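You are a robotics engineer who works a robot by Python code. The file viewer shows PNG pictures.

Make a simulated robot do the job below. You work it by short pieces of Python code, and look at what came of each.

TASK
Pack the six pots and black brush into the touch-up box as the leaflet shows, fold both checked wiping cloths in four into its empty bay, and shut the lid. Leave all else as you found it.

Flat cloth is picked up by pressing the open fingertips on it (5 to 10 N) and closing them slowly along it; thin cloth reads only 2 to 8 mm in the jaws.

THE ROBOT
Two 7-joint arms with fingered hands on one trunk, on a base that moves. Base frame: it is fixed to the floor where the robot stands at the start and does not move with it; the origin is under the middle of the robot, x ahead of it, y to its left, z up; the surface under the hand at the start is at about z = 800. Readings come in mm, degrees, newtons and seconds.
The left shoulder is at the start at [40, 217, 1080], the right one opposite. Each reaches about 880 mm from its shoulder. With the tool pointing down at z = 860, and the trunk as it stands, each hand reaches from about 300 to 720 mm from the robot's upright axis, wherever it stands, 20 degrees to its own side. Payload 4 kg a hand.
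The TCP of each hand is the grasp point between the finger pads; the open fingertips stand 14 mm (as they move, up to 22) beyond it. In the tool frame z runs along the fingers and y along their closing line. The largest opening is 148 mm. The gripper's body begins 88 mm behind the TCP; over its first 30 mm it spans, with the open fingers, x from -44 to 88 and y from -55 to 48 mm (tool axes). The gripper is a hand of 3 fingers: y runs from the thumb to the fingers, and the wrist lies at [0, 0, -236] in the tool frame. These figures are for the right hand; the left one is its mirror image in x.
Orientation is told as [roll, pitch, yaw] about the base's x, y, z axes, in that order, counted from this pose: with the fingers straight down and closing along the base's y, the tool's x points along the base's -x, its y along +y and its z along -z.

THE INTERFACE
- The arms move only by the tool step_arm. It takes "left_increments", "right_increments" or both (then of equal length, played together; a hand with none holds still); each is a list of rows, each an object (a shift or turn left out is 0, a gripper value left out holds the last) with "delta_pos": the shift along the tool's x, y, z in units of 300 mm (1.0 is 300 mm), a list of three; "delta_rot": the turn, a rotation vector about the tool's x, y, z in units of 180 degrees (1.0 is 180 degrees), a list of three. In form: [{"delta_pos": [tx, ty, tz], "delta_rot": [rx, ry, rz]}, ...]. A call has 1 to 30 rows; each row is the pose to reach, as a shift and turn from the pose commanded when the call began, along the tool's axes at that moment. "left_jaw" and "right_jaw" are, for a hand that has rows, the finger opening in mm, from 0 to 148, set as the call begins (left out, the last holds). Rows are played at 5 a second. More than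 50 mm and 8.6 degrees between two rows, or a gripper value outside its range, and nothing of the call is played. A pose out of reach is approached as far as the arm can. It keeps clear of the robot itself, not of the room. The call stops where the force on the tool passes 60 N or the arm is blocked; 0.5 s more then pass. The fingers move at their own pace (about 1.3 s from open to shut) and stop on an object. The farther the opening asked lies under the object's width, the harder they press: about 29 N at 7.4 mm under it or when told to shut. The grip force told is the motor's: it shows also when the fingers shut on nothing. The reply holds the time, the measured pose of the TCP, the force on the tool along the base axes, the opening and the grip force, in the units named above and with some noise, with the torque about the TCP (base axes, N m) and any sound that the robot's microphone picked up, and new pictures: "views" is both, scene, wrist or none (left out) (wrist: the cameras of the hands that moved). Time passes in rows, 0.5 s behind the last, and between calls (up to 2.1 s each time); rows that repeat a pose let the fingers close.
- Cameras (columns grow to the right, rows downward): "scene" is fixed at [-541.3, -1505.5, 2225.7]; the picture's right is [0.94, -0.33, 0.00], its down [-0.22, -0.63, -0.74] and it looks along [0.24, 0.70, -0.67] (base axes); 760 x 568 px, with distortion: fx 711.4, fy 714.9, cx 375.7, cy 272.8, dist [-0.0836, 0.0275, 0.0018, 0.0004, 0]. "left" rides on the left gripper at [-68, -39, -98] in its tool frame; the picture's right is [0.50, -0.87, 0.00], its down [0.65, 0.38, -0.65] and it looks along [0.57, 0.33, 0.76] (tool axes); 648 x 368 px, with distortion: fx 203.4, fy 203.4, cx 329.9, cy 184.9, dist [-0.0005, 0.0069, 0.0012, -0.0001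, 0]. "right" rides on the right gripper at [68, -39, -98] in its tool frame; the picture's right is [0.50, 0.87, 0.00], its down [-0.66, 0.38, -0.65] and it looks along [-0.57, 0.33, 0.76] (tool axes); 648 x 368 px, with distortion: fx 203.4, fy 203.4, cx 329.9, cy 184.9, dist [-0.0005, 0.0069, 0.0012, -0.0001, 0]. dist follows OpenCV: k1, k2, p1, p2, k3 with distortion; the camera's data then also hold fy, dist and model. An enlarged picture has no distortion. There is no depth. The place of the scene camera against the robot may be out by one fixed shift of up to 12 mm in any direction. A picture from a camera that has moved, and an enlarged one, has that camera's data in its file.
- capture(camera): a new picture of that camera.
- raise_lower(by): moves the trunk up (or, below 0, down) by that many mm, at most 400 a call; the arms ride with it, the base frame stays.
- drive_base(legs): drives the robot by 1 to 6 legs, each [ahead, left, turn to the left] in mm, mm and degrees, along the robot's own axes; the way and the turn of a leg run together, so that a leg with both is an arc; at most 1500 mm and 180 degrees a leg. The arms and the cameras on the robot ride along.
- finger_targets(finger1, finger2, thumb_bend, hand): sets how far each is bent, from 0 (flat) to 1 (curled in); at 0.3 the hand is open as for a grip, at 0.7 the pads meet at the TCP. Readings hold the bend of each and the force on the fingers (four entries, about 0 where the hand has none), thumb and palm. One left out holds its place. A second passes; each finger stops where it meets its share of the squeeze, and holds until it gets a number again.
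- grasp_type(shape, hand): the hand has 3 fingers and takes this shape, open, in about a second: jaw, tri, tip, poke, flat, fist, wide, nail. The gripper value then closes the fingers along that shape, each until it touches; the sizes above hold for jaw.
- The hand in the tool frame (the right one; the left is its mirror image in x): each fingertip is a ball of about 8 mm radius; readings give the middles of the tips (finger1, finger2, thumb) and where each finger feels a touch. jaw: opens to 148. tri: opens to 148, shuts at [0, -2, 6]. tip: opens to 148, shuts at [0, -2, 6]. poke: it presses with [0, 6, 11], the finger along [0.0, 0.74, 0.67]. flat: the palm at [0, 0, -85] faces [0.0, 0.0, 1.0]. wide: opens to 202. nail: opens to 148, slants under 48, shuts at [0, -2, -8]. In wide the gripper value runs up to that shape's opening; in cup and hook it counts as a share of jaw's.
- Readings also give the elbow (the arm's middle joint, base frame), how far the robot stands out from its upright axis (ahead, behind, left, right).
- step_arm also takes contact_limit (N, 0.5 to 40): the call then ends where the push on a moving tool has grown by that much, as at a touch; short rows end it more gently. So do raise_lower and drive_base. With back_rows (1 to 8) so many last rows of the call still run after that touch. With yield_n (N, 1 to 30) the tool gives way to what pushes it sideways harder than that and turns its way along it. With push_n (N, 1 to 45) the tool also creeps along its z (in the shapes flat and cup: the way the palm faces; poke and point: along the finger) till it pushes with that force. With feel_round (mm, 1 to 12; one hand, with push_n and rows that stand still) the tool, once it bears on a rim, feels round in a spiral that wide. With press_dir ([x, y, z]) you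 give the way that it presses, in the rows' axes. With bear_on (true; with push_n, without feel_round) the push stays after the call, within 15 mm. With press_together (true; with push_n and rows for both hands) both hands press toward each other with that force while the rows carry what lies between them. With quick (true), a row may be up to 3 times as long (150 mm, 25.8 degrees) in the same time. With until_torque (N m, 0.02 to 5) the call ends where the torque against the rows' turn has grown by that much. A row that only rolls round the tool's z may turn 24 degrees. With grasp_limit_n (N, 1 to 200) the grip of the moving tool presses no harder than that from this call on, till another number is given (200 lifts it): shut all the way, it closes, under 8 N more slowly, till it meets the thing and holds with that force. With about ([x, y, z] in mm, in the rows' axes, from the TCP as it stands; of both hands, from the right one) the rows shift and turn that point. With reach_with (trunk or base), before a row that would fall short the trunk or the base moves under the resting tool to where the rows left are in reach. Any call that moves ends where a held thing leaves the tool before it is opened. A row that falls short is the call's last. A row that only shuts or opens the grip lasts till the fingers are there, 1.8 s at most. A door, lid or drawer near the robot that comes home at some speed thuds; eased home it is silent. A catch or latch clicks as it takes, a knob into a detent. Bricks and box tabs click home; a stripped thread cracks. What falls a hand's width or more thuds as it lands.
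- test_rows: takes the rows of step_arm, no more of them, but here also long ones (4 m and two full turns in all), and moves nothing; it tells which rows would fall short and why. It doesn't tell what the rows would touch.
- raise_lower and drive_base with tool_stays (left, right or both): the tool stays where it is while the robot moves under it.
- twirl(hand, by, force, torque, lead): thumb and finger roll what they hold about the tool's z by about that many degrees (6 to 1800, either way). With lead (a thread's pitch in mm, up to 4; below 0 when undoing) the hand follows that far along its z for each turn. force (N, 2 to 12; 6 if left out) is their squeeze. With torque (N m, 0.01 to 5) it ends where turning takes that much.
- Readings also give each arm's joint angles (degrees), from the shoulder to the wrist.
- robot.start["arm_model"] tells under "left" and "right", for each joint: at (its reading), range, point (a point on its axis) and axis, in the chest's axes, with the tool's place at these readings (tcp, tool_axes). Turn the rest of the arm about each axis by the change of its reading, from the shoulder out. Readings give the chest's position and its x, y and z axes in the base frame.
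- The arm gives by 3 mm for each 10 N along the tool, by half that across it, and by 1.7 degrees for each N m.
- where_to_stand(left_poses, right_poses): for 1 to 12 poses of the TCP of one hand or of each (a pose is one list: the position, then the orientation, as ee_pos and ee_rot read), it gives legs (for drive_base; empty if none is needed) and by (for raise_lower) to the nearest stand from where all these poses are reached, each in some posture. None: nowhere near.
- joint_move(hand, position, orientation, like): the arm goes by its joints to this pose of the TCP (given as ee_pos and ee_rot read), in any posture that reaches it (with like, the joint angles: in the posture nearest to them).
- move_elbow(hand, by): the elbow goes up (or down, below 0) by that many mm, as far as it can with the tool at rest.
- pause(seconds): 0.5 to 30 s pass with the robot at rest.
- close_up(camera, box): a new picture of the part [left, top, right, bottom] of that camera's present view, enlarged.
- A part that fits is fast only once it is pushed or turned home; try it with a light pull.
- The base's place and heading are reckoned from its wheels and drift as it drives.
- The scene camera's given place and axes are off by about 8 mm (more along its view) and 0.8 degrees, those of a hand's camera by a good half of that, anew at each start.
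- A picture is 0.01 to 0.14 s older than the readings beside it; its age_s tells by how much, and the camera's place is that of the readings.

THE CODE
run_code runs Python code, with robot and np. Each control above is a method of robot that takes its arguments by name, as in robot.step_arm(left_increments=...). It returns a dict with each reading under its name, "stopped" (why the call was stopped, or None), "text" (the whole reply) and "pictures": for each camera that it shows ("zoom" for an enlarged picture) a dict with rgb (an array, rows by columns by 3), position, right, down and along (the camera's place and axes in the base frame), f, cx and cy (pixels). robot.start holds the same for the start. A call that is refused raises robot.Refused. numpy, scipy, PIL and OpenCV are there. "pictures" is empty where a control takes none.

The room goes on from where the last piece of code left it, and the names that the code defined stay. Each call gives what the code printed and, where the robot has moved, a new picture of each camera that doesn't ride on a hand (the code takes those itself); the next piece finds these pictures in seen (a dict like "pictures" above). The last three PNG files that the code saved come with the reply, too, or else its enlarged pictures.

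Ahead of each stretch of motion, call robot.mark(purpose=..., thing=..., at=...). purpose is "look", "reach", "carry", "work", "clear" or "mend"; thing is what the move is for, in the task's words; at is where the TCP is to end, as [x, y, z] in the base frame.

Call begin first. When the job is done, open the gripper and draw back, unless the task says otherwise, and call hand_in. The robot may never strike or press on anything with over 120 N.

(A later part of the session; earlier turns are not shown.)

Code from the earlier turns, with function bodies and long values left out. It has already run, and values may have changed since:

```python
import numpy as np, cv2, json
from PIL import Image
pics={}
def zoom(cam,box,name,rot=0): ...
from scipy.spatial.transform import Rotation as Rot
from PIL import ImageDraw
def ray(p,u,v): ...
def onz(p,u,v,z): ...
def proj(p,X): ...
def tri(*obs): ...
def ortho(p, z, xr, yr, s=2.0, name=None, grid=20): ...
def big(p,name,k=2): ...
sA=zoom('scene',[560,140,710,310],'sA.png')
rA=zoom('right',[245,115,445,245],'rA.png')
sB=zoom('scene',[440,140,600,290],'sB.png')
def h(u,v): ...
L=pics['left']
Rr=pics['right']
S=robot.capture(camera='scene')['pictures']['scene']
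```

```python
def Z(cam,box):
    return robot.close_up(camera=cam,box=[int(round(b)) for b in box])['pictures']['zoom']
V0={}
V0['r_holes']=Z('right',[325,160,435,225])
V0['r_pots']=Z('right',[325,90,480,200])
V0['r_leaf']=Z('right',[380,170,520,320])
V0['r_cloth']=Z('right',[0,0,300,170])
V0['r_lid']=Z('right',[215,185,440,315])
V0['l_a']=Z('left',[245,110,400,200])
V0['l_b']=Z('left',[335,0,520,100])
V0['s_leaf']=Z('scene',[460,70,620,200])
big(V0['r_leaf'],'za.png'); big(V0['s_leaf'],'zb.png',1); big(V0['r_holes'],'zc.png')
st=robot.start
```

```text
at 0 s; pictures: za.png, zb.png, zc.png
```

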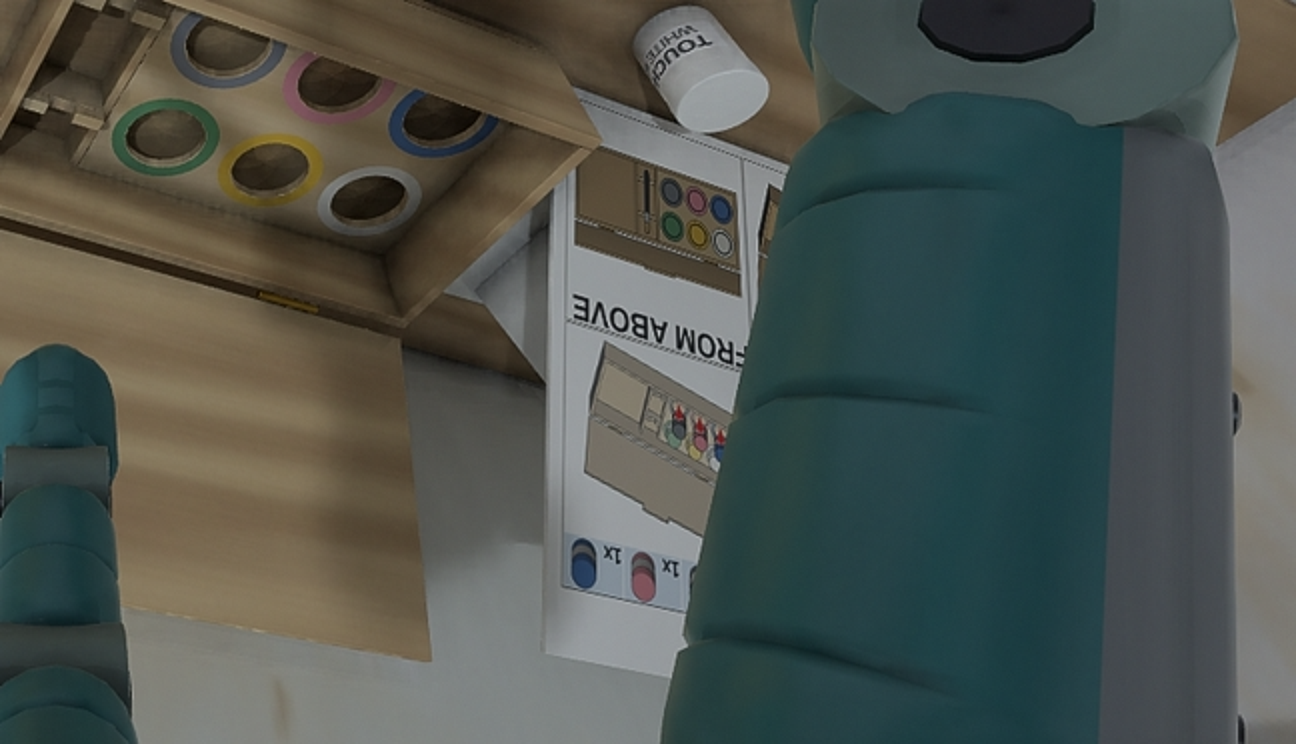

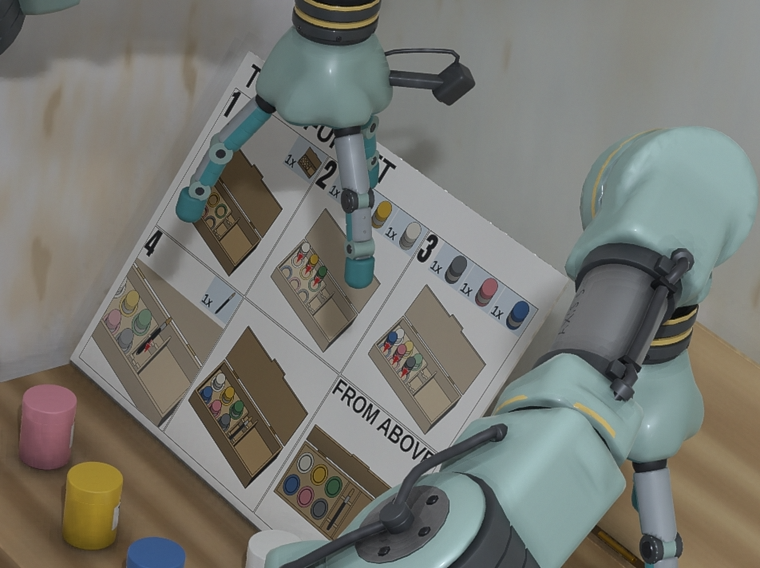

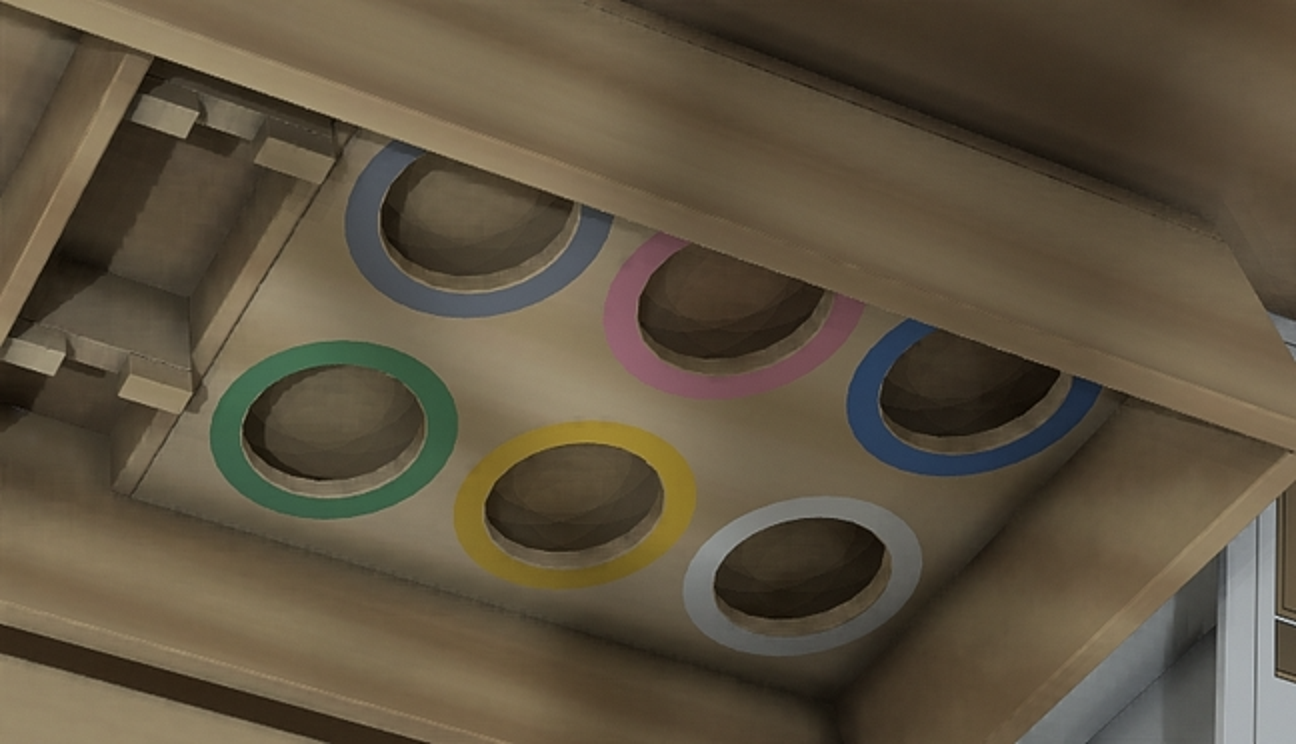

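```python
from scipy.optimize import least_squares
def corr(p,c):
    # c: 3 shift (camera axes, mm) + 3 rotvec (camera axes, deg)
    M=np.stack([p['right'],p['down'],p['along']],1).astype(float)
    U,_,Vt=np.linalg.svd(M); M=U@Vt
    M2=M@Rot.from_rotvec(np.radians(c[3:6])).as_matrix()
    q=dict(p); q['position']=np.array(p['position'],float)+M@np.array(c[:3]); q['right'],q['down'],q['along']=M2[:,0],M2[:,1],M2[:,2]
    return q
obs=[]
def O(n,cam,p,uv,s=1.): obs.append((n,cam,p,np.array(uv,float),s))
for n,a,b in [('FRtop',(355,458),(209,147)),('FRbot',(335,521),(259,44)),('BRtop',(503,402),(134,457)),('cloth',(439,503),(160,226)),('ghole',(260,300),(691,472)),('yhole',(214,262),(812,510)),('gpot',(62,360),(967,38)),('greypot',(166,411),(670,40))]:
    O(n,'scene',sA,a,1.5); O(n,'right',rA,h(*b),1.5)
for n,a,b in [('pink',(167,84),(543,326)),('yel',(207,152),(642,289)),('blue',(261,218),(745,233))]:
    O(n,'scene',sB,a,1.5); O(n,'left',L,h(*b),.7)
O('white','left',L,h(724,118),.7);O('white','right',V0['r_leaf'],h(723,100),1.5)
O('bend','left',L,h(808,89),1);O('bend','right',rA,h(1230,266),2)
O('btip','left',L,h(1004,28),1);O('btip','right',rA,h(1062,47),2);O('btip','scene',sB,(409,413),2)
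O('corner','left',L,h(549,390),.7);O('corner','right',Rr,h(1200,358),.7);O('corner','scene',sB,(12,98),1.5)
O('leafTR','right',V0['r_leaf'],h(542,652),1.5);O('leafTR','scene',V0['s_leaf'],(571,279),2)
O('leafBL','left',L,h(424,300),1);O('leafBL','scene',V0['s_leaf'],(71,360),2)
O('lidTR','right',Rr,h(455,541),.7);O('lidTR','scene',sA,(609,229),1.5)
O('clothN','right',Rr,h(566,123),.7);O('clothN','scene',S,(594,314),.7)
O('lth','scene',V0['s_leaf'],(360,275),3);O('lf','scene',V0['s_leaf'],(190,209),3);O('rth','scene',sA,(277,257),3)
O('lth','right',Rr,h(1237,588),1.5)
fixed={'lth':(547.4,160.2,1109.8),'lf':(476.6,283,1109.8),'rth':(467.7,-338.9,1157.8)}
names=sorted({o[0] for o in obs}); 
X0={}
for n in names:
    os_=[o for o in obs if o[0]==n]
    X0[n]=np.array(fixed[n]) if n in fixed else onz(os_[-1][2],*os_[-1][3],850)
cams=['scene','left','right']
def unpack(x):
    C={c:x[6*i:6*i+6] for i,c in enumerate(cams)}; P={n:x[18+3*i:21+3*i] for i,n in enumerate(names)}; return C,P
def res(x):
    C,P=unpack(x); r=[]
    for n,c,p,uv,s in obs: r+=list((proj(corr(p,C[c]),P[n])-uv)/s)
    r+=list(C['scene'][:3]/9)+list(C['scene'][3:]/.7)
    for c in ['left','right']: r+=list(C[c][:3]/3)+list(C[c][3:]/.35)
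    for n in fixed: r+=list((P[n]-fixed[n])/2)
    zt=P['corner'][2]
    for n in ['FRbot','cloth','clothN','leafBL']: r.append((P[n][2]-zt)/1.5)
    r.append((zt-800)/8)
    for n in ['yel','blue','white','gpot','greypot']: r.append((P[n][2]-P['pink'][2])/.5)
    r.append((P['FRtop'][2]-P['BRtop'][2])/.5); r.append((P['ghole'][2]-P['yhole'][2])/.5)
    return np.array(r)
sol=least_squares(res,np.concatenate([np.zeros(18)]+[X0[n] for n in names]),loss='soft_l1')
C,P=unpack(sol.x)
np.set_printoptions(precision=2,suppress=True,linewidth=160)
print(sol.cost); print(C)
th=np.radians(7.4); 
def uv_(X): return np.array([X[0]*np.cos(th)+X[1]*np.sin(th),-X[0]*np.sin(th)+X[1]*np.cos(th),X[2]])
for n in names: print(n,P[n],uv_(P[n]))
Sc=corr(S,C['scene']); 
for z in (930,960): print(z,[onz(corr(a_,C['scene']),*q,z).round() for a_ in [zoom('scene',[280,130,520,310],'za.png')] for q in [(65,312),(140,480),(500,225),(583,405),(300,444)]])
```

```text
76.57223380980231
{'scene': array([-2.99, -1.76, -1.4 ,  0.87, -0.29, -0.19]), 'left': array([-0.62,  2.79,  0.19, -0.29, -0.08, -0.01]), 'right': array([-0.45, -0.93,  9.84,  0.58, -0.19,  0.02])}
BRtop [ 809.09 -281.29  872.95] [ 766.13 -383.16  872.95]
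FRbot [ 639.17 -302.23  796.64] [ 594.93 -382.03  796.64]
FRtop [ 643.08 -302.36  872.94] [ 598.78 -382.67  872.94]
bend [512.65 120.45 805.14] [523.89  53.41 805.14]
blue [445.16 211.83 851.43] [468.74 152.73 851.43]
btip [474.49 -20.98 801.81] [467.84 -81.92 801.81]
cloth [ 743.44 -311.19  796.13] [ 697.16 -404.35  796.13]
clothN [ 515.14 -336.84  796.06] [ 467.47 -400.38  796.06]
corner [343.64 542.92 796.38] [410.7  494.14 796.38]
ghole [729.95 -30.76 823.92] [ 719.91 -124.52  823.92]
gpot [481.16 -81.74 851.48] [ 466.63 -143.03  851.48]
greypot [ 534.85 -173.92  851.47] [ 507.99 -241.36  851.47]
leafBL [538.63 569.48 797.74] [607.49 495.37 797.74]
leafTR [ 741.41  169.   1062.47] [ 757.     72.1  1062.47]
lf [ 476.74  282.75 1109.53] [ 509.18  219.   1109.53]
lidTR [ 864.88 -273.82 1045.27] [ 822.41 -382.94 1045.27]
lth [ 547.06  159.8  1110.85] [ 563.08   88.01 1110.85]
pink [457.49 440.36 851.44] [510.4  377.77 851.44]
rth [ 467.98 -339.02 1157.93] [ 420.41 -396.47 1157.93]
white [538.55 191.19 851.51] [558.69 120.23 851.51]
yel [443.63 323.3  851.43] [481.58 263.47 851.43]
yhole [721.03  38.73 823.91] [720.01 -54.45 823.91]
930 [array([-215.,  151.,  930.]), array([-213., -100.,  930.]), array([228., 147., 930.]), array([ 191., -133.,  930.]), array([ -66., -100.,  930.])]
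960 [array([-223.,  113.,  960.]), array([-220., -133.,  960.]), array([210., 109., 960.]), array([ 174., -164.,  960.]), array([ -77., -133.,  960.])]
at 0 s; pictures: za.png
```

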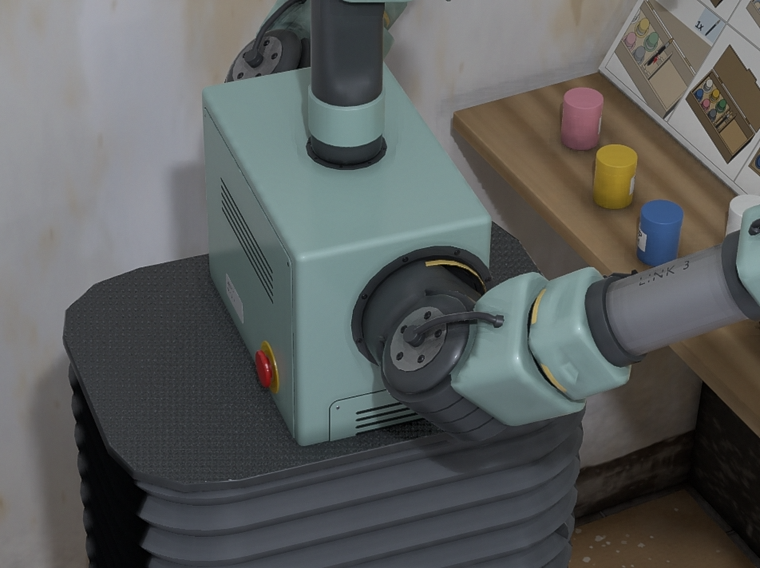

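```python
for n,c,p,uv,s in obs:
    e=proj(corr(p,C[c]),P[n])-uv
    if np.abs(e/s).max()>1.2: print(n,c,e,round(p['f']))
print({k:v for k,v in rA.items() if k!='rgb'})
print({k:v for k,v in Rr.items() if k!='rgb'})
def xy_(u,v,z=0): return np.array([u*np.cos(th)-v*np.sin(th),u*np.sin(th)+v*np.cos(th),z])
r=robot.where_to_stand(left_poses=[list(xy_(720,-54,850))+[0,0,7],list(xy_(720,16,850))+[0,0,7],list(xy_(720,-54,960))+[0,0,7],list(xy_(469,153,840))+[0,0,7],list(xy_(510,378,840))+[0,0,7]],
  right_poses=[list(xy_(720,-124,850))+[0,0,7],list(xy_(720,-124,960))+[0,0,7],list(xy_(467,-143,840))+[0,0,7],list(xy_(508,-241,840))+[0,0,7],list(xy_(497,-14,805))+[0,0,7]])
print(r['text'])
```

```text
FRtop scene [ 2.29 -0.91] 2342
FRbot scene [-1.87  0.92] 2342
gpot scene [1.42 2.48] 2342
leafBL left [-0.66 -1.99] 203
leafBL scene [-2.75  1.68] 3042
clothN scene [-1.35 -0.23] 711
lth scene [-5.26 -3.84] 3042
lth right [-89.67  -0.65] 203
{'position': array([ 399.3, -294.6, 1259.4]), 'right': array([-0.5 ,  0.87, -0.  ]), 'down': array([0.65, 0.38, 0.66]), 'along': array([ 0.57,  0.33, -0.75]), 'f': 582.2, 'cx': 280.8, 'cy': 200.2, 'age_s': 0.021}
{'position': array([ 399.3, -294.6, 1259.4]), 'right': array([-0.5 ,  0.87, -0.  ]), 'down': array([0.65, 0.38, 0.66]), 'along': array([ 0.57,  0.33, -0.75]), 'f': 203.4, 'cx': 329.9, 'cy': 184.9, 'fy': 203.4, 'dist': array([-0.  ,  0.01,  0.  , -0.  ,  0.  ]), 'model': 'radial', 'age_s': 0.021}
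legs: [[225.0, -150.0, 0.0], [0.0, 0.0, 15.0]]
by: -100.0
at 0 s; pictures: scene
```

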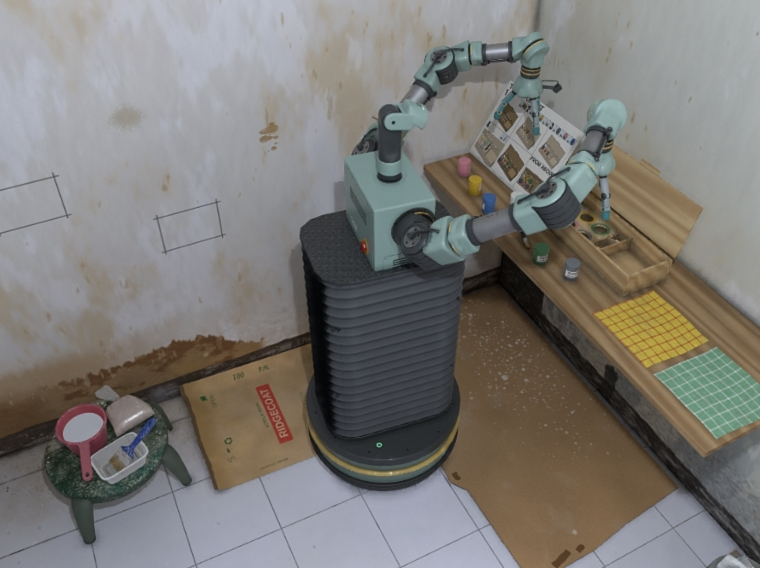

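```python
obs=[o for o in obs if not(o[0]=='lth' and o[1]=='right')]
sol=least_squares(res,sol.x,loss='soft_l1'); C,P=unpack(sol.x)
print(sol.cost,C)
for n in names: print(n,P[n],uv_(P[n]))
AM=robot.start['arm_model']
R0=np.diag([-1.,1.,-1.])
def Rof(rpy): return Rot.from_euler('xyz',rpy,degrees=True).as_matrix()@R0
def fk(hand,q,allp=False):
    m=AM[hand]; R=np.eye(3); t=np.zeros(3); pts=[]
    for i in range(7):
        a=np.array(m['axis'][i]); a=a/np.linalg.norm(a); p=np.array(m['point'][i])
        pts.append(R@p+t)
        Ri=Rot.from_rotvec(a*np.radians(q[i]-m['at'][i])).as_matrix()
        t=R@(p-Ri@p)+t; R=R@Ri
    T=np.array(m['tool_axes']).T
    if allp: return R@np.array(m['tcp'])+t,R@T,pts
    return R@np.array(m['tcp'])+t,R@T
def ik(hand,pos,Rm,q0):
    m=AM[hand]; lo,hi=np.array(m['range']).T; q0=np.clip(q0,lo+3.1,hi-3.1)
    def f(q):
        p,R=fk(hand,q); return np.concatenate([p-pos,300*Rot.from_matrix(R@Rm.T).as_rotvec(),0.01*(q-q0)])
    s=least_squares(f,q0,bounds=(lo+3,hi-3),max_nfev=60); return s.x,np.linalg.norm(s.fun[:6])
print(fk('left',AM['left']['at']))
for hand in ['left','right']:
    p,R,pts=fk(hand,AM[hand]['at'],True); print(np.linalg.norm(pts[5]-pts[1]), pts[5]-p)
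    q=np.array(AM[hand]['at']); 
    for e in (2,10,20,30):
        q[3]=e; p,R,pts=fk(hand,q,True); print(e,np.linalg.norm(pts[5]-pts[1]))
for bu,bv,dz in [(130,-30,0),(150,-40,0),(150,-40,-60),(150,-40,60)]:
    ch=np.array([bu-13,bv,1082+dz])
    print('stand',bu,bv,dz)
    for hand,T in [('left',(720,-54,850)),('left',(720,-54,960)),('left',(720,16,850)),('left',(469,153,840)),('left',(510,378,840)),('right',(720,-124,850)),('right',(720,-124,960)),('right',(467,-143,840)),('right',(508,-241,840))]:
        q,e=ik(hand,np.array(T)-ch,Rof([0,0,0]),np.array(AM[hand]['at'])); print(hand,T,q.round(),round(e,1))
```

```text
15.487378556182026 {'scene': array([-2.11, -0.27, -2.06,  0.93, -0.34, -0.23]), 'left': array([ 0.62,  4.85, -0.19, -0.42,  0.06,  0.01]), 'right': array([-0.07, -1.84,  4.39,  0.47, -0.21,  0.02])}
BRtop [ 805.77 -282.85  877.  ] [ 762.63 -384.27  877.  ]
FRbot [ 636.15 -303.74  800.59] [ 591.73 -383.14  800.59]
FRtop [ 639.81 -303.98  876.98] [ 595.33 -383.86  876.98]
bend [509.99 119.84 808.16] [521.18  53.16 808.16]
blue [442.86 210.76 854.61] [466.31 151.96 854.61]
btip [472.01 -21.69 804.48] [465.28 -82.3  804.48]
cloth [ 740.31 -312.65  800.14] [ 693.88 -405.4   800.14]
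clothN [ 512.06 -338.33  800.01] [ 464.22 -401.46  800.01]
corner [340.77 540.75 800.34] [407.58 492.36 800.34]
ghole [727.97 -31.24 826.59] [ 717.89 -124.74  826.59]
gpot [478.35 -83.13 854.69] [ 463.66 -144.05  854.69]
greypot [ 532.1  -175.3   854.68] [ 505.09 -242.37  854.68]
leafBL [535.35 566.91 801.76] [603.91 493.24 801.76]
leafTR [ 734.92  162.99 1068.7 ] [ 749.79   66.98 1068.7 ]
lf [ 476.34  283.27 1110.  ] [ 508.86  219.56 1110.  ]
lidTR [ 860.8  -275.77 1049.55] [ 818.11 -384.34 1049.55]
lth [ 548.39  159.46 1109.63] [ 564.36   87.5  1109.63]
pink [454.89 438.7  854.65] [507.61 376.46 854.65]
rth [ 467.83 -338.68 1158.16] [ 420.31 -396.12 1158.16]
white [535.95 190.52 854.72] [556.02 119.9  854.72]
yel [441.22 321.94 854.63] [479.01 262.44 854.63]
yhole [719.07  38.42 826.58] [718.03 -54.52 826.58]
(array([570.2, 243.7,  21.1]), array([[-1.  , -0.  , -0.02],
       [ 0.  ,  1.  , -0.  ],
       [ 0.02, -0.  , -1.  ]]))
584.3107905900762 [  4.2   0.1 235.6]
2 643.9989637310669
10 645.8777485362579
20 643.8820935805808
30 637.0763881182869
542.5429291770375 [  4.4   0.2 235.6]
2 643.8558855167643
10 645.7474070088949
20 643.7686301555216
30 636.980740414169
stand 130 -30 0
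left (720, -54, 850) [  96.   -1. -102.   54. -110.  101.  -68.] 0.0
left (720, -54, 960) [ 107.   -3. -103.   48. -105.  112.  -77.] 0.0
left (720, 16, 850) [  97.   10. -101.   64. -111.  100.  -68.] 0.0
left (469, 153, 840) [  94.   46.  -95.  137. -123.  105.  -32.] 0.0
left (510, 378, 840) [ 113.   76. -118.  118. -118.   99.  -80.] 0.0
right (720, -124, 850) [  93.   17.  -93.   69. -121.  107.  108.] 0.0
right (720, -124, 960) [ 105.   16.  -94.   65. -117.  117.  100.] 0.0
right (467, -143, 840) [  82.   33.  -81.  134. -133.  121.  149.] 0.0
right (508, -241, 840) [  91.   50.  -92.  129. -125.  108.  134.] 0.0
stand 150 -40 0
left (720, -54, 850) [  96.    3. -100.   64. -112.  101.  -62.] 0.0
left (720, -54, 960) [ 108.    2. -100.   59. -106.  110.  -70.] 0.0
left (720, 16, 850) [  97.   14. -100.   73. -113.  101.  -63.] 0.0
left (469, 153, 840) [  92.   49.  -93.  141. -125.  107.  -32.] 1.2
left (510, 378, 840) [ 115.   79. -119.  120. -120.  101.  -81.] 0.0
right (720, -124, 850) [  92.   18.  -92.   75. -122.  108.  113.] 0.0
right (720, -124, 960) [ 104.   17.  -93.   71. -117.  117.  105.] 0.0
right (467, -143, 840) [  81.   30.  -79.  137. -135.  124.  153.] 0.0
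right (508, -241, 840) [  90.   49.  -90.  133. -126.  109.  139.] 0.0
stand 150 -40 -60
left (720, -54, 850) [ 102.    3. -100.   62. -109.  106.  -66.] 0.0
left (720, -54, 960) [ 114.   -1. -102.   52. -104.  117.  -78.] 0.0
left (720, 16, 850) [ 103.   13. -100.   71. -110.  106.  -67.] 0.0
left (469, 153, 840) [ 105.   49.  -94.  140. -112.  106.  -32.] 0.0
left (510, 378, 840) [ 123.   79. -116.  119. -119.  113.  -88.] 0.0
right (720, -124, 850) [  99.   18.  -92.   74. -120.  113.  109.] 0.0
right (720, -124, 960) [ 111.   15.  -94.   65. -115.  123.   99.] 0.0
right (467, -143, 840) [  89.   30.  -75.  136. -125.  126.  153.] 0.0
right (508, -241, 840) [  99.   49.  -88.  132. -118.  113.  136.] 0.0
stand 150 -40 60
left (720, -54, 850) [  90.    3. -101.   63. -115.   96.  -60.] 0.0
left (720, -54, 960) [ 101.    3. -100.   62. -109.  105.  -65.] 0.0
left (720, 16, 850) [  90.   13. -100.   72. -116.   96.  -61.] 0.0
left (469, 153, 840) [  84.   48.  -98.  140. -135.  103.  -30.] 0.0
left (510, 378, 840) [ 107.   78. -122.  119. -121.   89.  -75.] 0.0
right (720, -124, 850) [  86.   18.  -93.   75. -125.  102.  115.] 0.0
right (720, -124, 960) [  98.   18.  -92.   74. -120.  112.  110.] 0.0
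right (467, -143, 840) [  73.   31.  -85.  136. -145.  121.  152.] 0.0
right (508, -241, 840) [  81.   49.  -93.  132. -134.  105.  140.] 0.0
at 0 s; pictures: none, as the robot has not moved
```

```python
robot.mark(purpose='reach',thing='touch-up box and pots',at=[467.7,-255.9,1163.4])
st=robot.drive_base(legs=[[119,-14,7.3]],tool_stays='both')
print(st['text'])
```

```text
clock: 3.5
left_ee_pos: [550.0, 245.4, 1115.2]
left_ee_rot: [0.2, -0.2, 0.1]
left_contact_force: [0.3, 0.4, 0.3]
left_moment: [0.05, 0.02, -0.01]
left_finger_gap: 147.8
left_grasp_force: 0.1
left_shape: jaw
left_bend: [0.3, 0.3, 0.3]
left_finger forces: [0.0, 0.1, 0.0, 0.1, 0.1, 0.0]
left_fingertips: [[-70.4, 40.5, 6.5], [70.8, 40.9, 5.8], [0.3, -82.2, 5.8]]
left_joint angles: [130.0, 33.8, -104.0, 88.6, -101.1, 125.1, -87.6]
left_elbow: [356.9, 423.4, 1278.3]
right_ee_pos: [470.7, -253.7, 1163.7]
right_ee_rot: [0.1, -0.2, 0.4]
right_contact_force: [0.1, -0.2, -0.6]
right_moment: [0.02, 0.01, -0.01]
right_finger_gap: 147.8
right_grasp_force: 0.0
right_shape: jaw
right_bend: [0.3, 0.3, 0.3]
right_finger forces: [0.0, 0.0, 0.0, 0.0, 0.1, 0.0]
right_fingertips: [[70.5, 40.8, 6.4], [-71.1, 41.1, 5.7], [-0.1, -83.0, 5.6]]
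right_joint angles: [142.7, 54.3, -97.5, 107.9, -108.8, 149.1, 96.7]
right_elbow: [370.3, -473.7, 1265.7]
trunk travel left (down, up): [-250.0, 256.0]
robot x, y, heading: [122.4, -7.0, 7.7]
stands out: [545.0, 279.0, 469.0, 567.0]
chest position: [108.8, -8.1, 1081.6]
chest axes: [[0.9914, 0.1303, 0.0109], [-0.1303, 0.9915, 0.0006], [-0.0107, -0.002, 0.9999]]
at 4 s; pictures: scene
```

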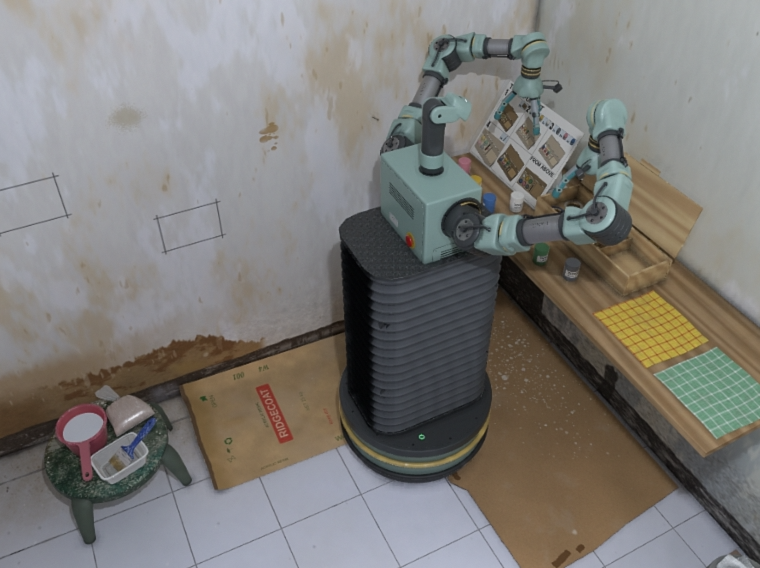

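```python
def orthoS(p,z,ur,vr,s=4.0,name=None,grid=10):
    us=np.arange(ur[1],ur[0],-1/s); vs=np.arange(vr[1],vr[0],-1/s)
    V,U=np.meshgrid(vs,us); Pw=np.stack([U*np.cos(th)-V*np.sin(th),U*np.sin(th)+V*np.cos(th),np.full_like(U,z)],-1)
    q=proj(p,Pw).astype(np.float32)
    I=Image.fromarray(cv2.remap(p['rgb'],q[...,0],q[...,1],cv2.INTER_CUBIC))
    if grid:
        D=ImageDraw.Draw(I,'RGBA')
        for x in range(int(np.ceil(ur[0]/grid))*grid,int(ur[1])+1,grid):
            r=(ur[1]-x)*s; D.line([(0,r),(I.width,r)],fill=(255,255,255,45)); D.text((2,r),str(x),fill=(255,255,0,255))
        for y in range(int(np.ceil(vr[0]/grid))*grid,int(vr[1])+1,grid):
            c=(vr[1]-y)*s; D.line([(c,0),(c,I.height)],fill=(255,255,255,45)); D.text((c+1,2),str(y),fill=(255,255,0,255))
    if name: I.save(name)
    return I
def cap(cam): return robot.capture(camera=cam)['pictures'][cam]
def Zat(cam,X,r,full=None):
    # enlarged picture round world points X with margin r mm
    full=full or cap(cam); X=np.atleast_2d(X)
    pts=np.concatenate([X+np.array(d)*r for d in [(1,0,0),(-1,0,0),(0,1,0),(0,-1,0),(.7,.7,0),(.7,-.7,0),(-.7,.7,0),(-.7,-.7,0)]])
    q=proj(full,pts); H,W=full['rgb'].shape[:2]
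    lo=np.clip(q.min(0),0,[W-20,H-20]); hi=np.clip(q.max(0),lo+20,[W,H])
    return Z(cam,[lo[0],lo[1],hi[0],hi[1]])
V1={}
V1['R']=cap('right');V1['L']=cap('left')
V1['r_holes']=Z('right',[325,160,435,225]);V1['r_box']=Z('right',[245,115,445,245]);V1['r_pots']=Z('right',[325,90,480,200])
V1['l_a']=Z('left',[245,110,400,200]);V1['l_b']=Z('left',[335,0,520,100])
V1['s_leaf']=Z('scene',[480,120,620,240])
orthoS(corr(V1['r_box'],C['right']),826.5,(580,800),(-260,90),3.6,'za.png',20)
orthoS(corr(V1['r_box'],C['right']),877,(580,800),(-400,90),2.7,'zb.png',20)
big(V1['s_leaf'],'zc.png',1)
```

```text
at 4 s; pictures: za.png, zb.png, zc.png
```

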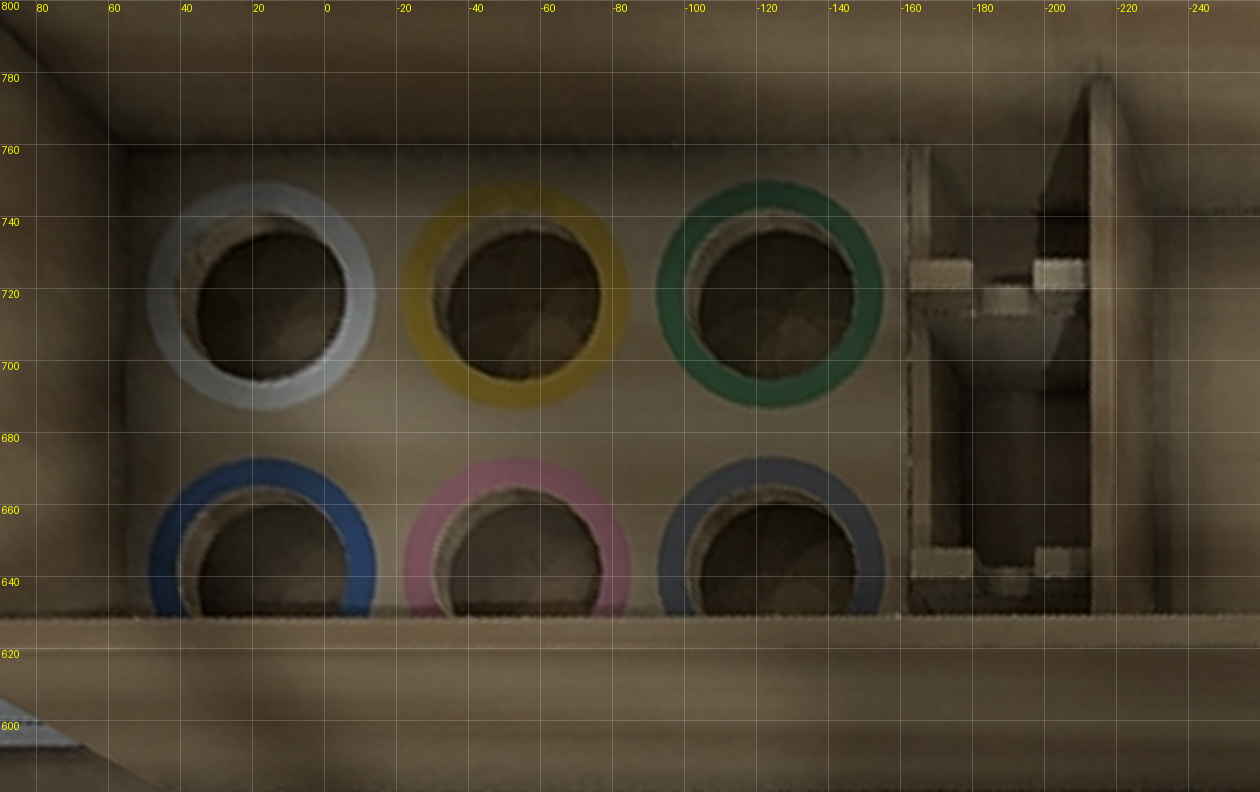

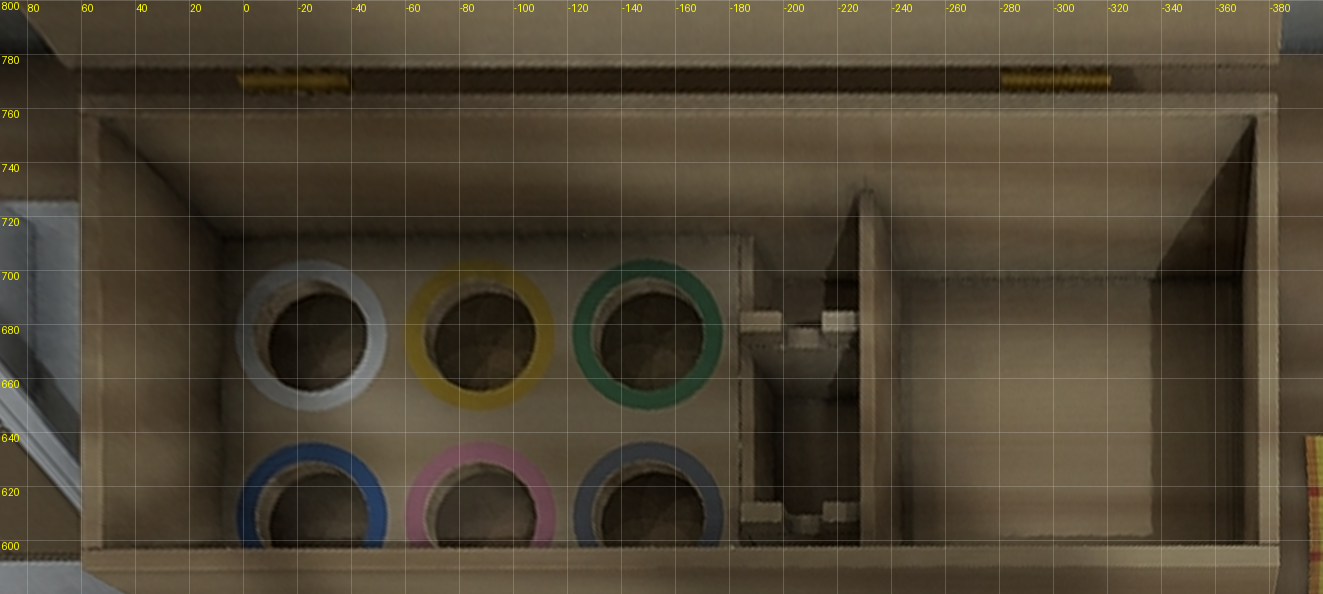

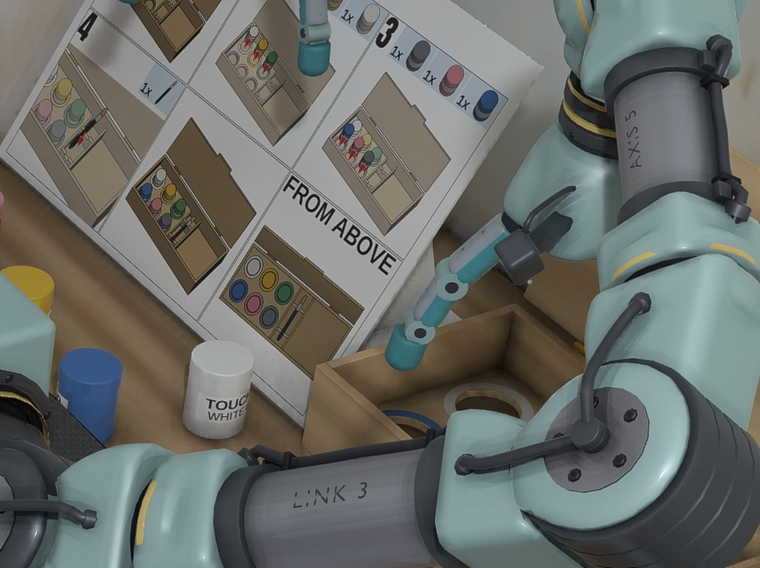

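```python
from scipy.ndimage import map_coordinates, gaussian_filter1d
def samp(p,X):
    q=proj(p,X); im=p['rgb'].astype(np.float32)
    ok=(q[...,0]>2)&(q[...,0]<im.shape[1]-3)&(q[...,1]>2)&(q[...,1]<im.shape[0]-3)
    out=np.stack([map_coordinates(im[...,k],[q[...,1],q[...,0]],order=1,mode='nearest') for k in range(3)],-1)
    return out,q,ok
def circ_edges(p,c,r,w=3.5,n=90,minmag=6):
    ph=np.linspace(0,2*np.pi,n,endpoint=False); rr=np.arange(-w,w+.01,.1)+r
    g=0
    for dph in (-.02,0,.02):
        X=np.array(c)+np.stack([np.cos(ph+dph)[:,None]*rr,np.sin(ph+dph)[:,None]*rr,0*ph[:,None]*rr],-1)
        s,q_,ok_=samp(p,X); g=g+s/3
        if dph==0: q,ok=q_,ok_
    d=np.linalg.norm(gaussian_filter1d(g,4,axis=1,order=1),axis=2)*10
    k=d.argmax(1); i=np.arange(n); good=ok.all(1)&(k>3)&(k<len(rr)-4)&(d[i,k]>minmag)
    return q[i,k][good]
def back(p,q,z):
    q=np.asarray(q,float)
    if 'dist' in p:
        K=np.array([[p['f'],0,p['cx']],[0,p.get('fy',p['f']),p['cy']],[0,0,1.]]); xy=cv2.undistortPoints(q[None],K,np.array(p['dist'],float)).reshape(-1,2)
    else: xy=(q-[p['cx'],p['cy']])/p['f']
    d=xy[:,:1]*p['right']+xy[:,1:]*p['down']+p['along']; o=np.array(p['position'])
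    return o+d*((z-o[2])/d[:,2:])
def ransac_circ(X,r0,tol=.45,rtol=1.5,it=400):
    rng=np.random.default_rng(0); best=None
    for _ in range(it):
        a=X[rng.choice(len(X),3,replace=False),:2]
        A=np.c_[2*a,np.ones(3)]
        try: s=np.linalg.solve(A,(a**2).sum(1))
        except: continue
        r=np.sqrt(max(s[2]+s[0]**2+s[1]**2,0))
        if abs(r-r0)>rtol: continue
        m=np.abs(np.linalg.norm(X[:,:2]-s[:2],axis=1)-r)<tol
        if best is None or m.sum()>best.sum(): best=m
    if best is None: return None
    a=X[best,:2]; s=np.linalg.lstsq(np.c_[2*a,np.ones(len(a))],(a**2).sum(1),rcond=None)[0]
    return s[:2],np.sqrt(s[2]+s[0]**2+s[1]**2),best
def fitc(p,c,r,w=4,rtol=1.5,minmag=4,tol=.45):
    c=np.array(c,float); out=None
    for w_ in (w,2.):
        q=circ_edges(p,c,r,w_,minmag=minmag)
        if len(q)<12: return None
        o=ransac_circ(back(p,q,c[2]),r,tol=tol,rtol=rtol)
        if o is None: return None
        c[:2]=o[0]; r=o[1]; out=(c.copy(),r,q[o[2]])
    return out
def drawc(p,items,name,k=2):
    im=Image.fromarray(p['rgb']).resize((p['rgb'].shape[1]*k,p['rgb'].shape[0]*k),Image.BICUBIC); D=ImageDraw.Draw(im)
    for q in items:
        for u,v in (q+.5)*k-.5: D.ellipse([u-1,v-1,u+1,v+1],fill=(255,0,0))
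    im.save(name)
holes={'white':(718,17),'yellow':(718,-53.5),'green':(718,-124),'blue':(641,17),'pink':(641,-53.5),'grey':(641,-124)}
pots={'green':P['gpot'],'grey':P['greypot'],'white':P['white'],'blue':P['blue'],'yellow':P['yel'],'pink':P['pink']}
E=[]  # edge observations: (name,cam,pic,pixels)
it=[]
for n,hh in holes.items():
    o=fitc(corr(V1['r_holes'],C['right']),xy_(*hh,826.5),31.5)
    print('H',n,uv_(o[0]),round(o[1],2),len(o[2])); E.append(('H'+n,'right',V1['r_holes'],o[2])); it.append(o[2])
drawc(V1['r_holes'],it,'za.png')
for cam,key,ns,fn in [('right','r_pots',['green','grey','white'],'zb.png'),('left','l_a',['pink','yellow','blue'],'zc.png'),('left','l_b',['white'],None)]:
    it=[]
    for n in ns:
        o=fitc(corr(V1[key],C[cam]),pots[n],21.5,w=6)
        if o is None: print(n,'none'); continue
        print('P',cam,n,uv_(o[0]),round(o[1],2),len(o[2])); E.append(('P'+n,cam,V1[key],o[2])); it.append(o[2])
    if fn: drawc(V1[key],it,fn)
```

```text
H white [718.2   18.11 826.5 ] 31.74 90
H yellow [718.35 -52.64 826.5 ] 31.66 90
H green [ 718.52 -123.32  826.5 ] 31.64 90
H blue [641.38  17.69 826.5 ] 31.76 62
H pink [641.41 -53.05 826.5 ] 31.86 62
H grey [ 642.16 -123.73  826.5 ] 31.5 62
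P right green [ 465.53 -141.21  854.69] 22.37 77
P right grey [ 506.48 -242.24  854.68] 22.36 72
P right white [555.63 121.57 854.72] 22.6 84
P left pink [505.97 384.18 854.65] 22.44 84
P left yellow [477.68 266.75 854.63] 22.26 84
P left blue [464.4  154.65 854.61] 22.04 62
P left white [555.32 121.78 854.72] 22.22 80
at 4 s; pictures: za.png, zb.png, zc.png
```

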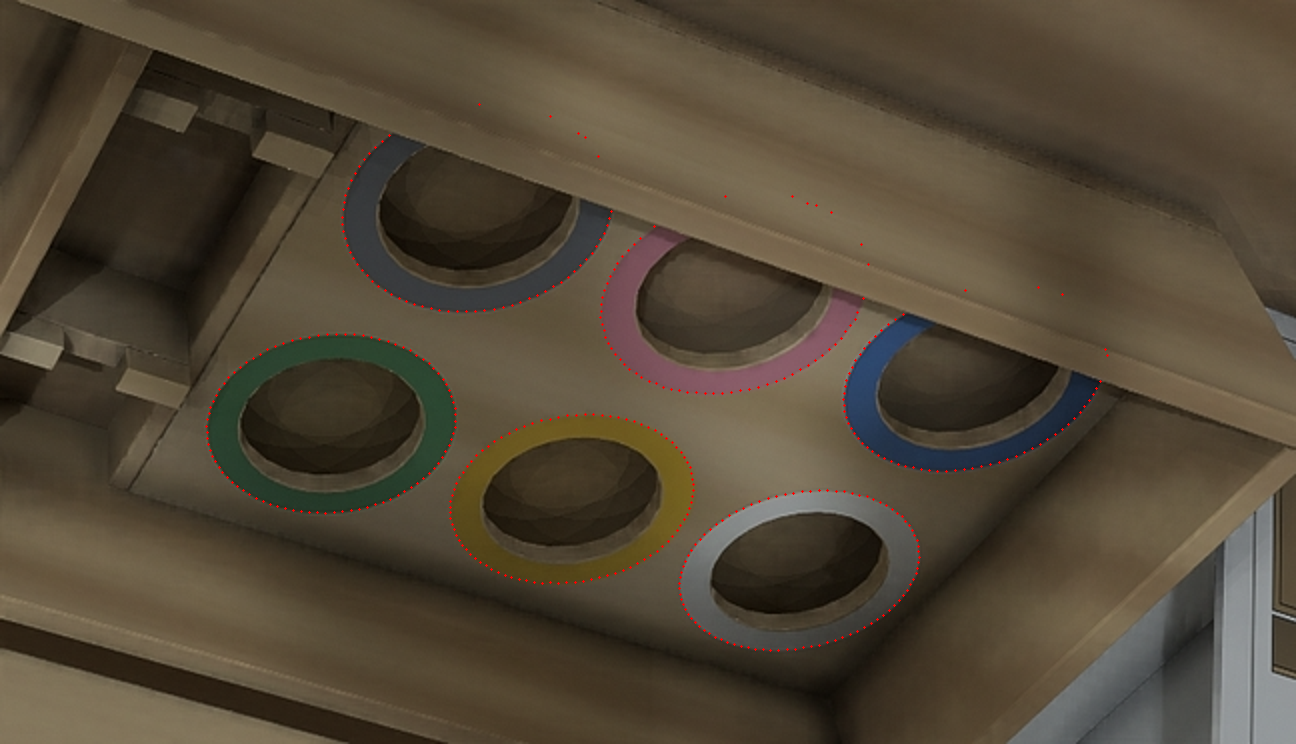

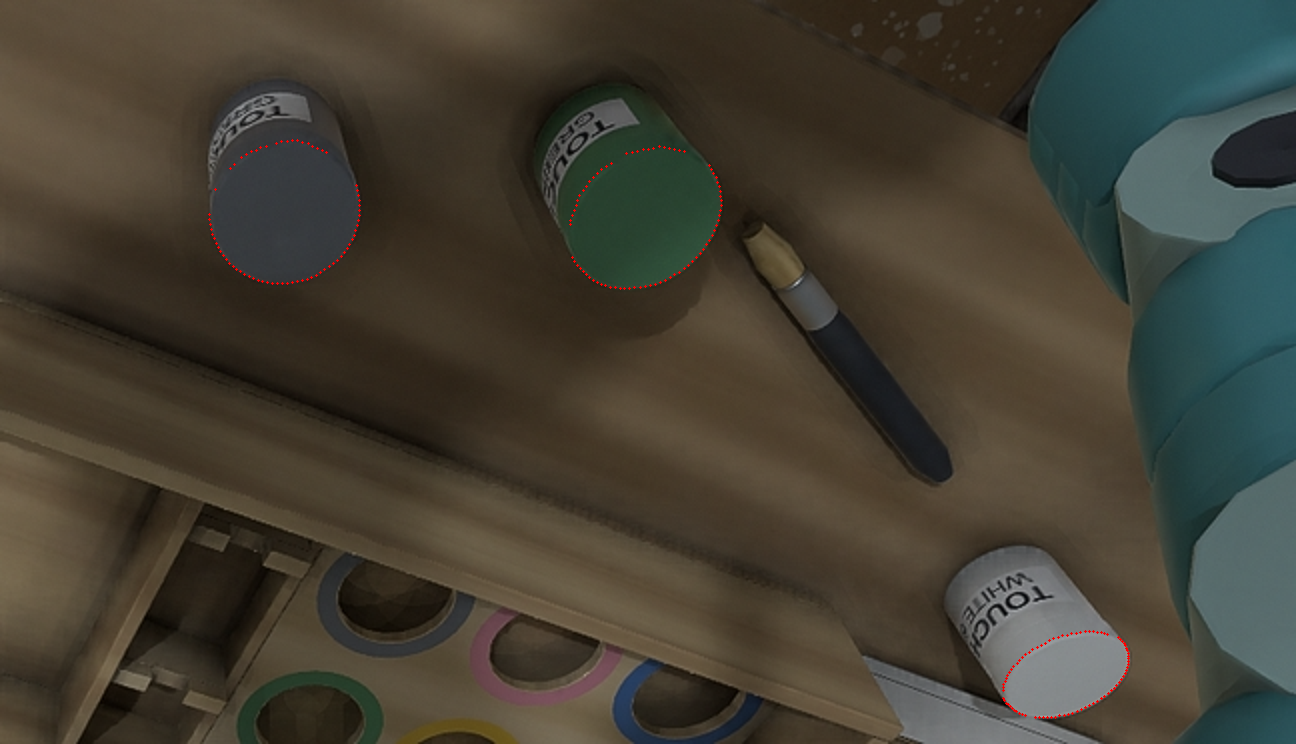

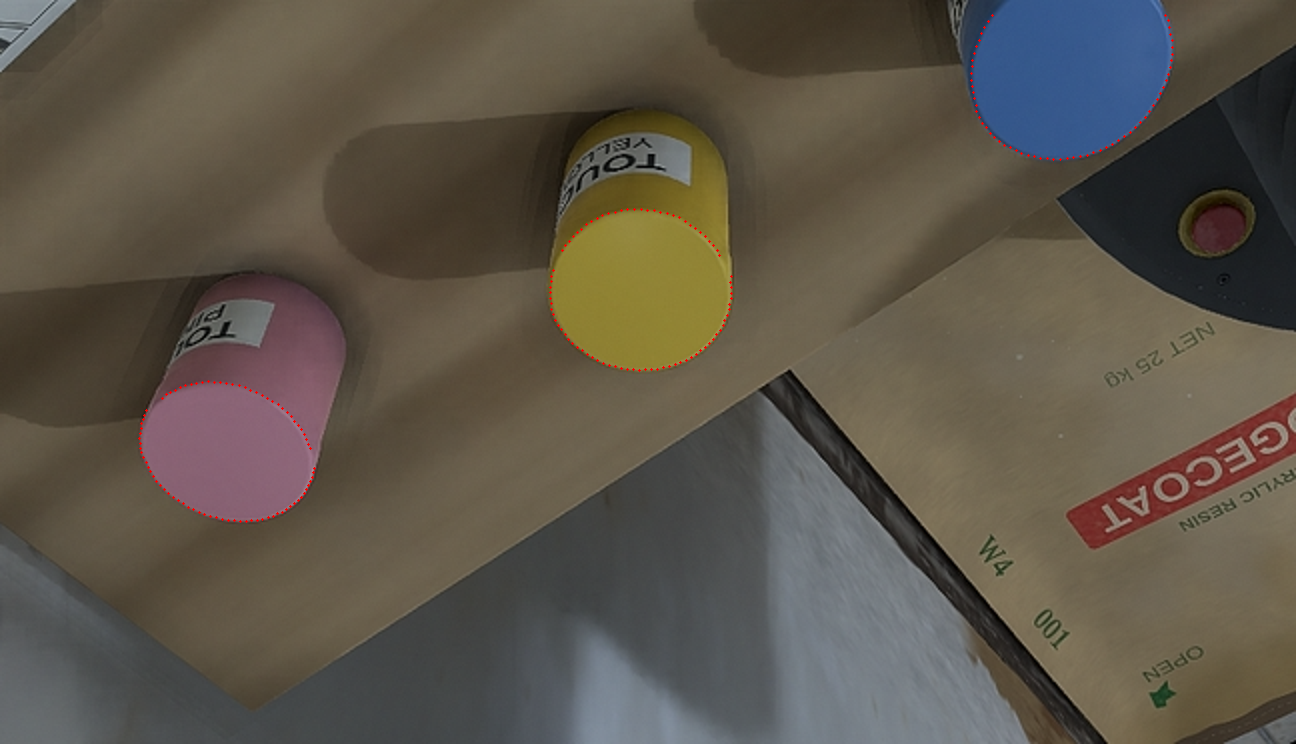

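```python
for key,p in [('V0',V0['l_a']),('L',L),('V1L',V1['L'])]+[(i,Z('left',[245,110,400,200])) for i in range(4)]:
    o=fitc(corr(p,C['left']),xy_(506,381,854.65),22.3,w=6)
    print(key,p['position'],np.array(p['along'])*1000,np.array(p['right'])*1000,uv_(o[0]),round(o[1],2),len(o[2]))
print(uv_(onz(corr(L,C['left']),*h(543,326),854.65)), proj(corr(L,C['left']),P['pink'])*2)
```

```text
V0 [ 615.4  201.7 1213.1] [-565.9  326.1 -757.2] [-498.8 -866.8   -0.7] [506.23 381.35 854.65] 22.38 83
L [ 615.4  201.7 1213.1] [-565.9  326.1 -757.2] [-498.8 -866.8   -0.7] [507.21 381.11 854.65] 22.49 69
V1L [ 616.9  203.4 1213.4] [-565.1  329.7 -756.3] [-498.7 -866.8   -5.2] [506.79 383.86 854.65] 22.25 65
0 [ 616.9  203.4 1213.4] [-565.1  329.7 -756.3] [-498.7 -866.8   -5.2] [505.95 384.16 854.65] 22.43 85
1 [ 616.9  203.4 1213.4] [-565.1  329.7 -756.3] [-498.7 -866.8   -5.2] [505.97 384.17 854.65] 22.43 84
2 [ 616.9  203.4 1213.4] [-565.1  329.7 -756.3] [-498.7 -866.8   -5.2] [505.97 384.16 854.65] 22.44 84
3 [ 616.9  203.4 1213.4] [-565.1  329.7 -756.3] [-498.7 -866.8   -5.2] [505.97 384.18 854.65] 22.43 84
[508.31 376.39 854.65] [542.95 325.96]
at 4 s; pictures: 044_zoom.png, 045_zoom.png, 046_zoom.png
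```

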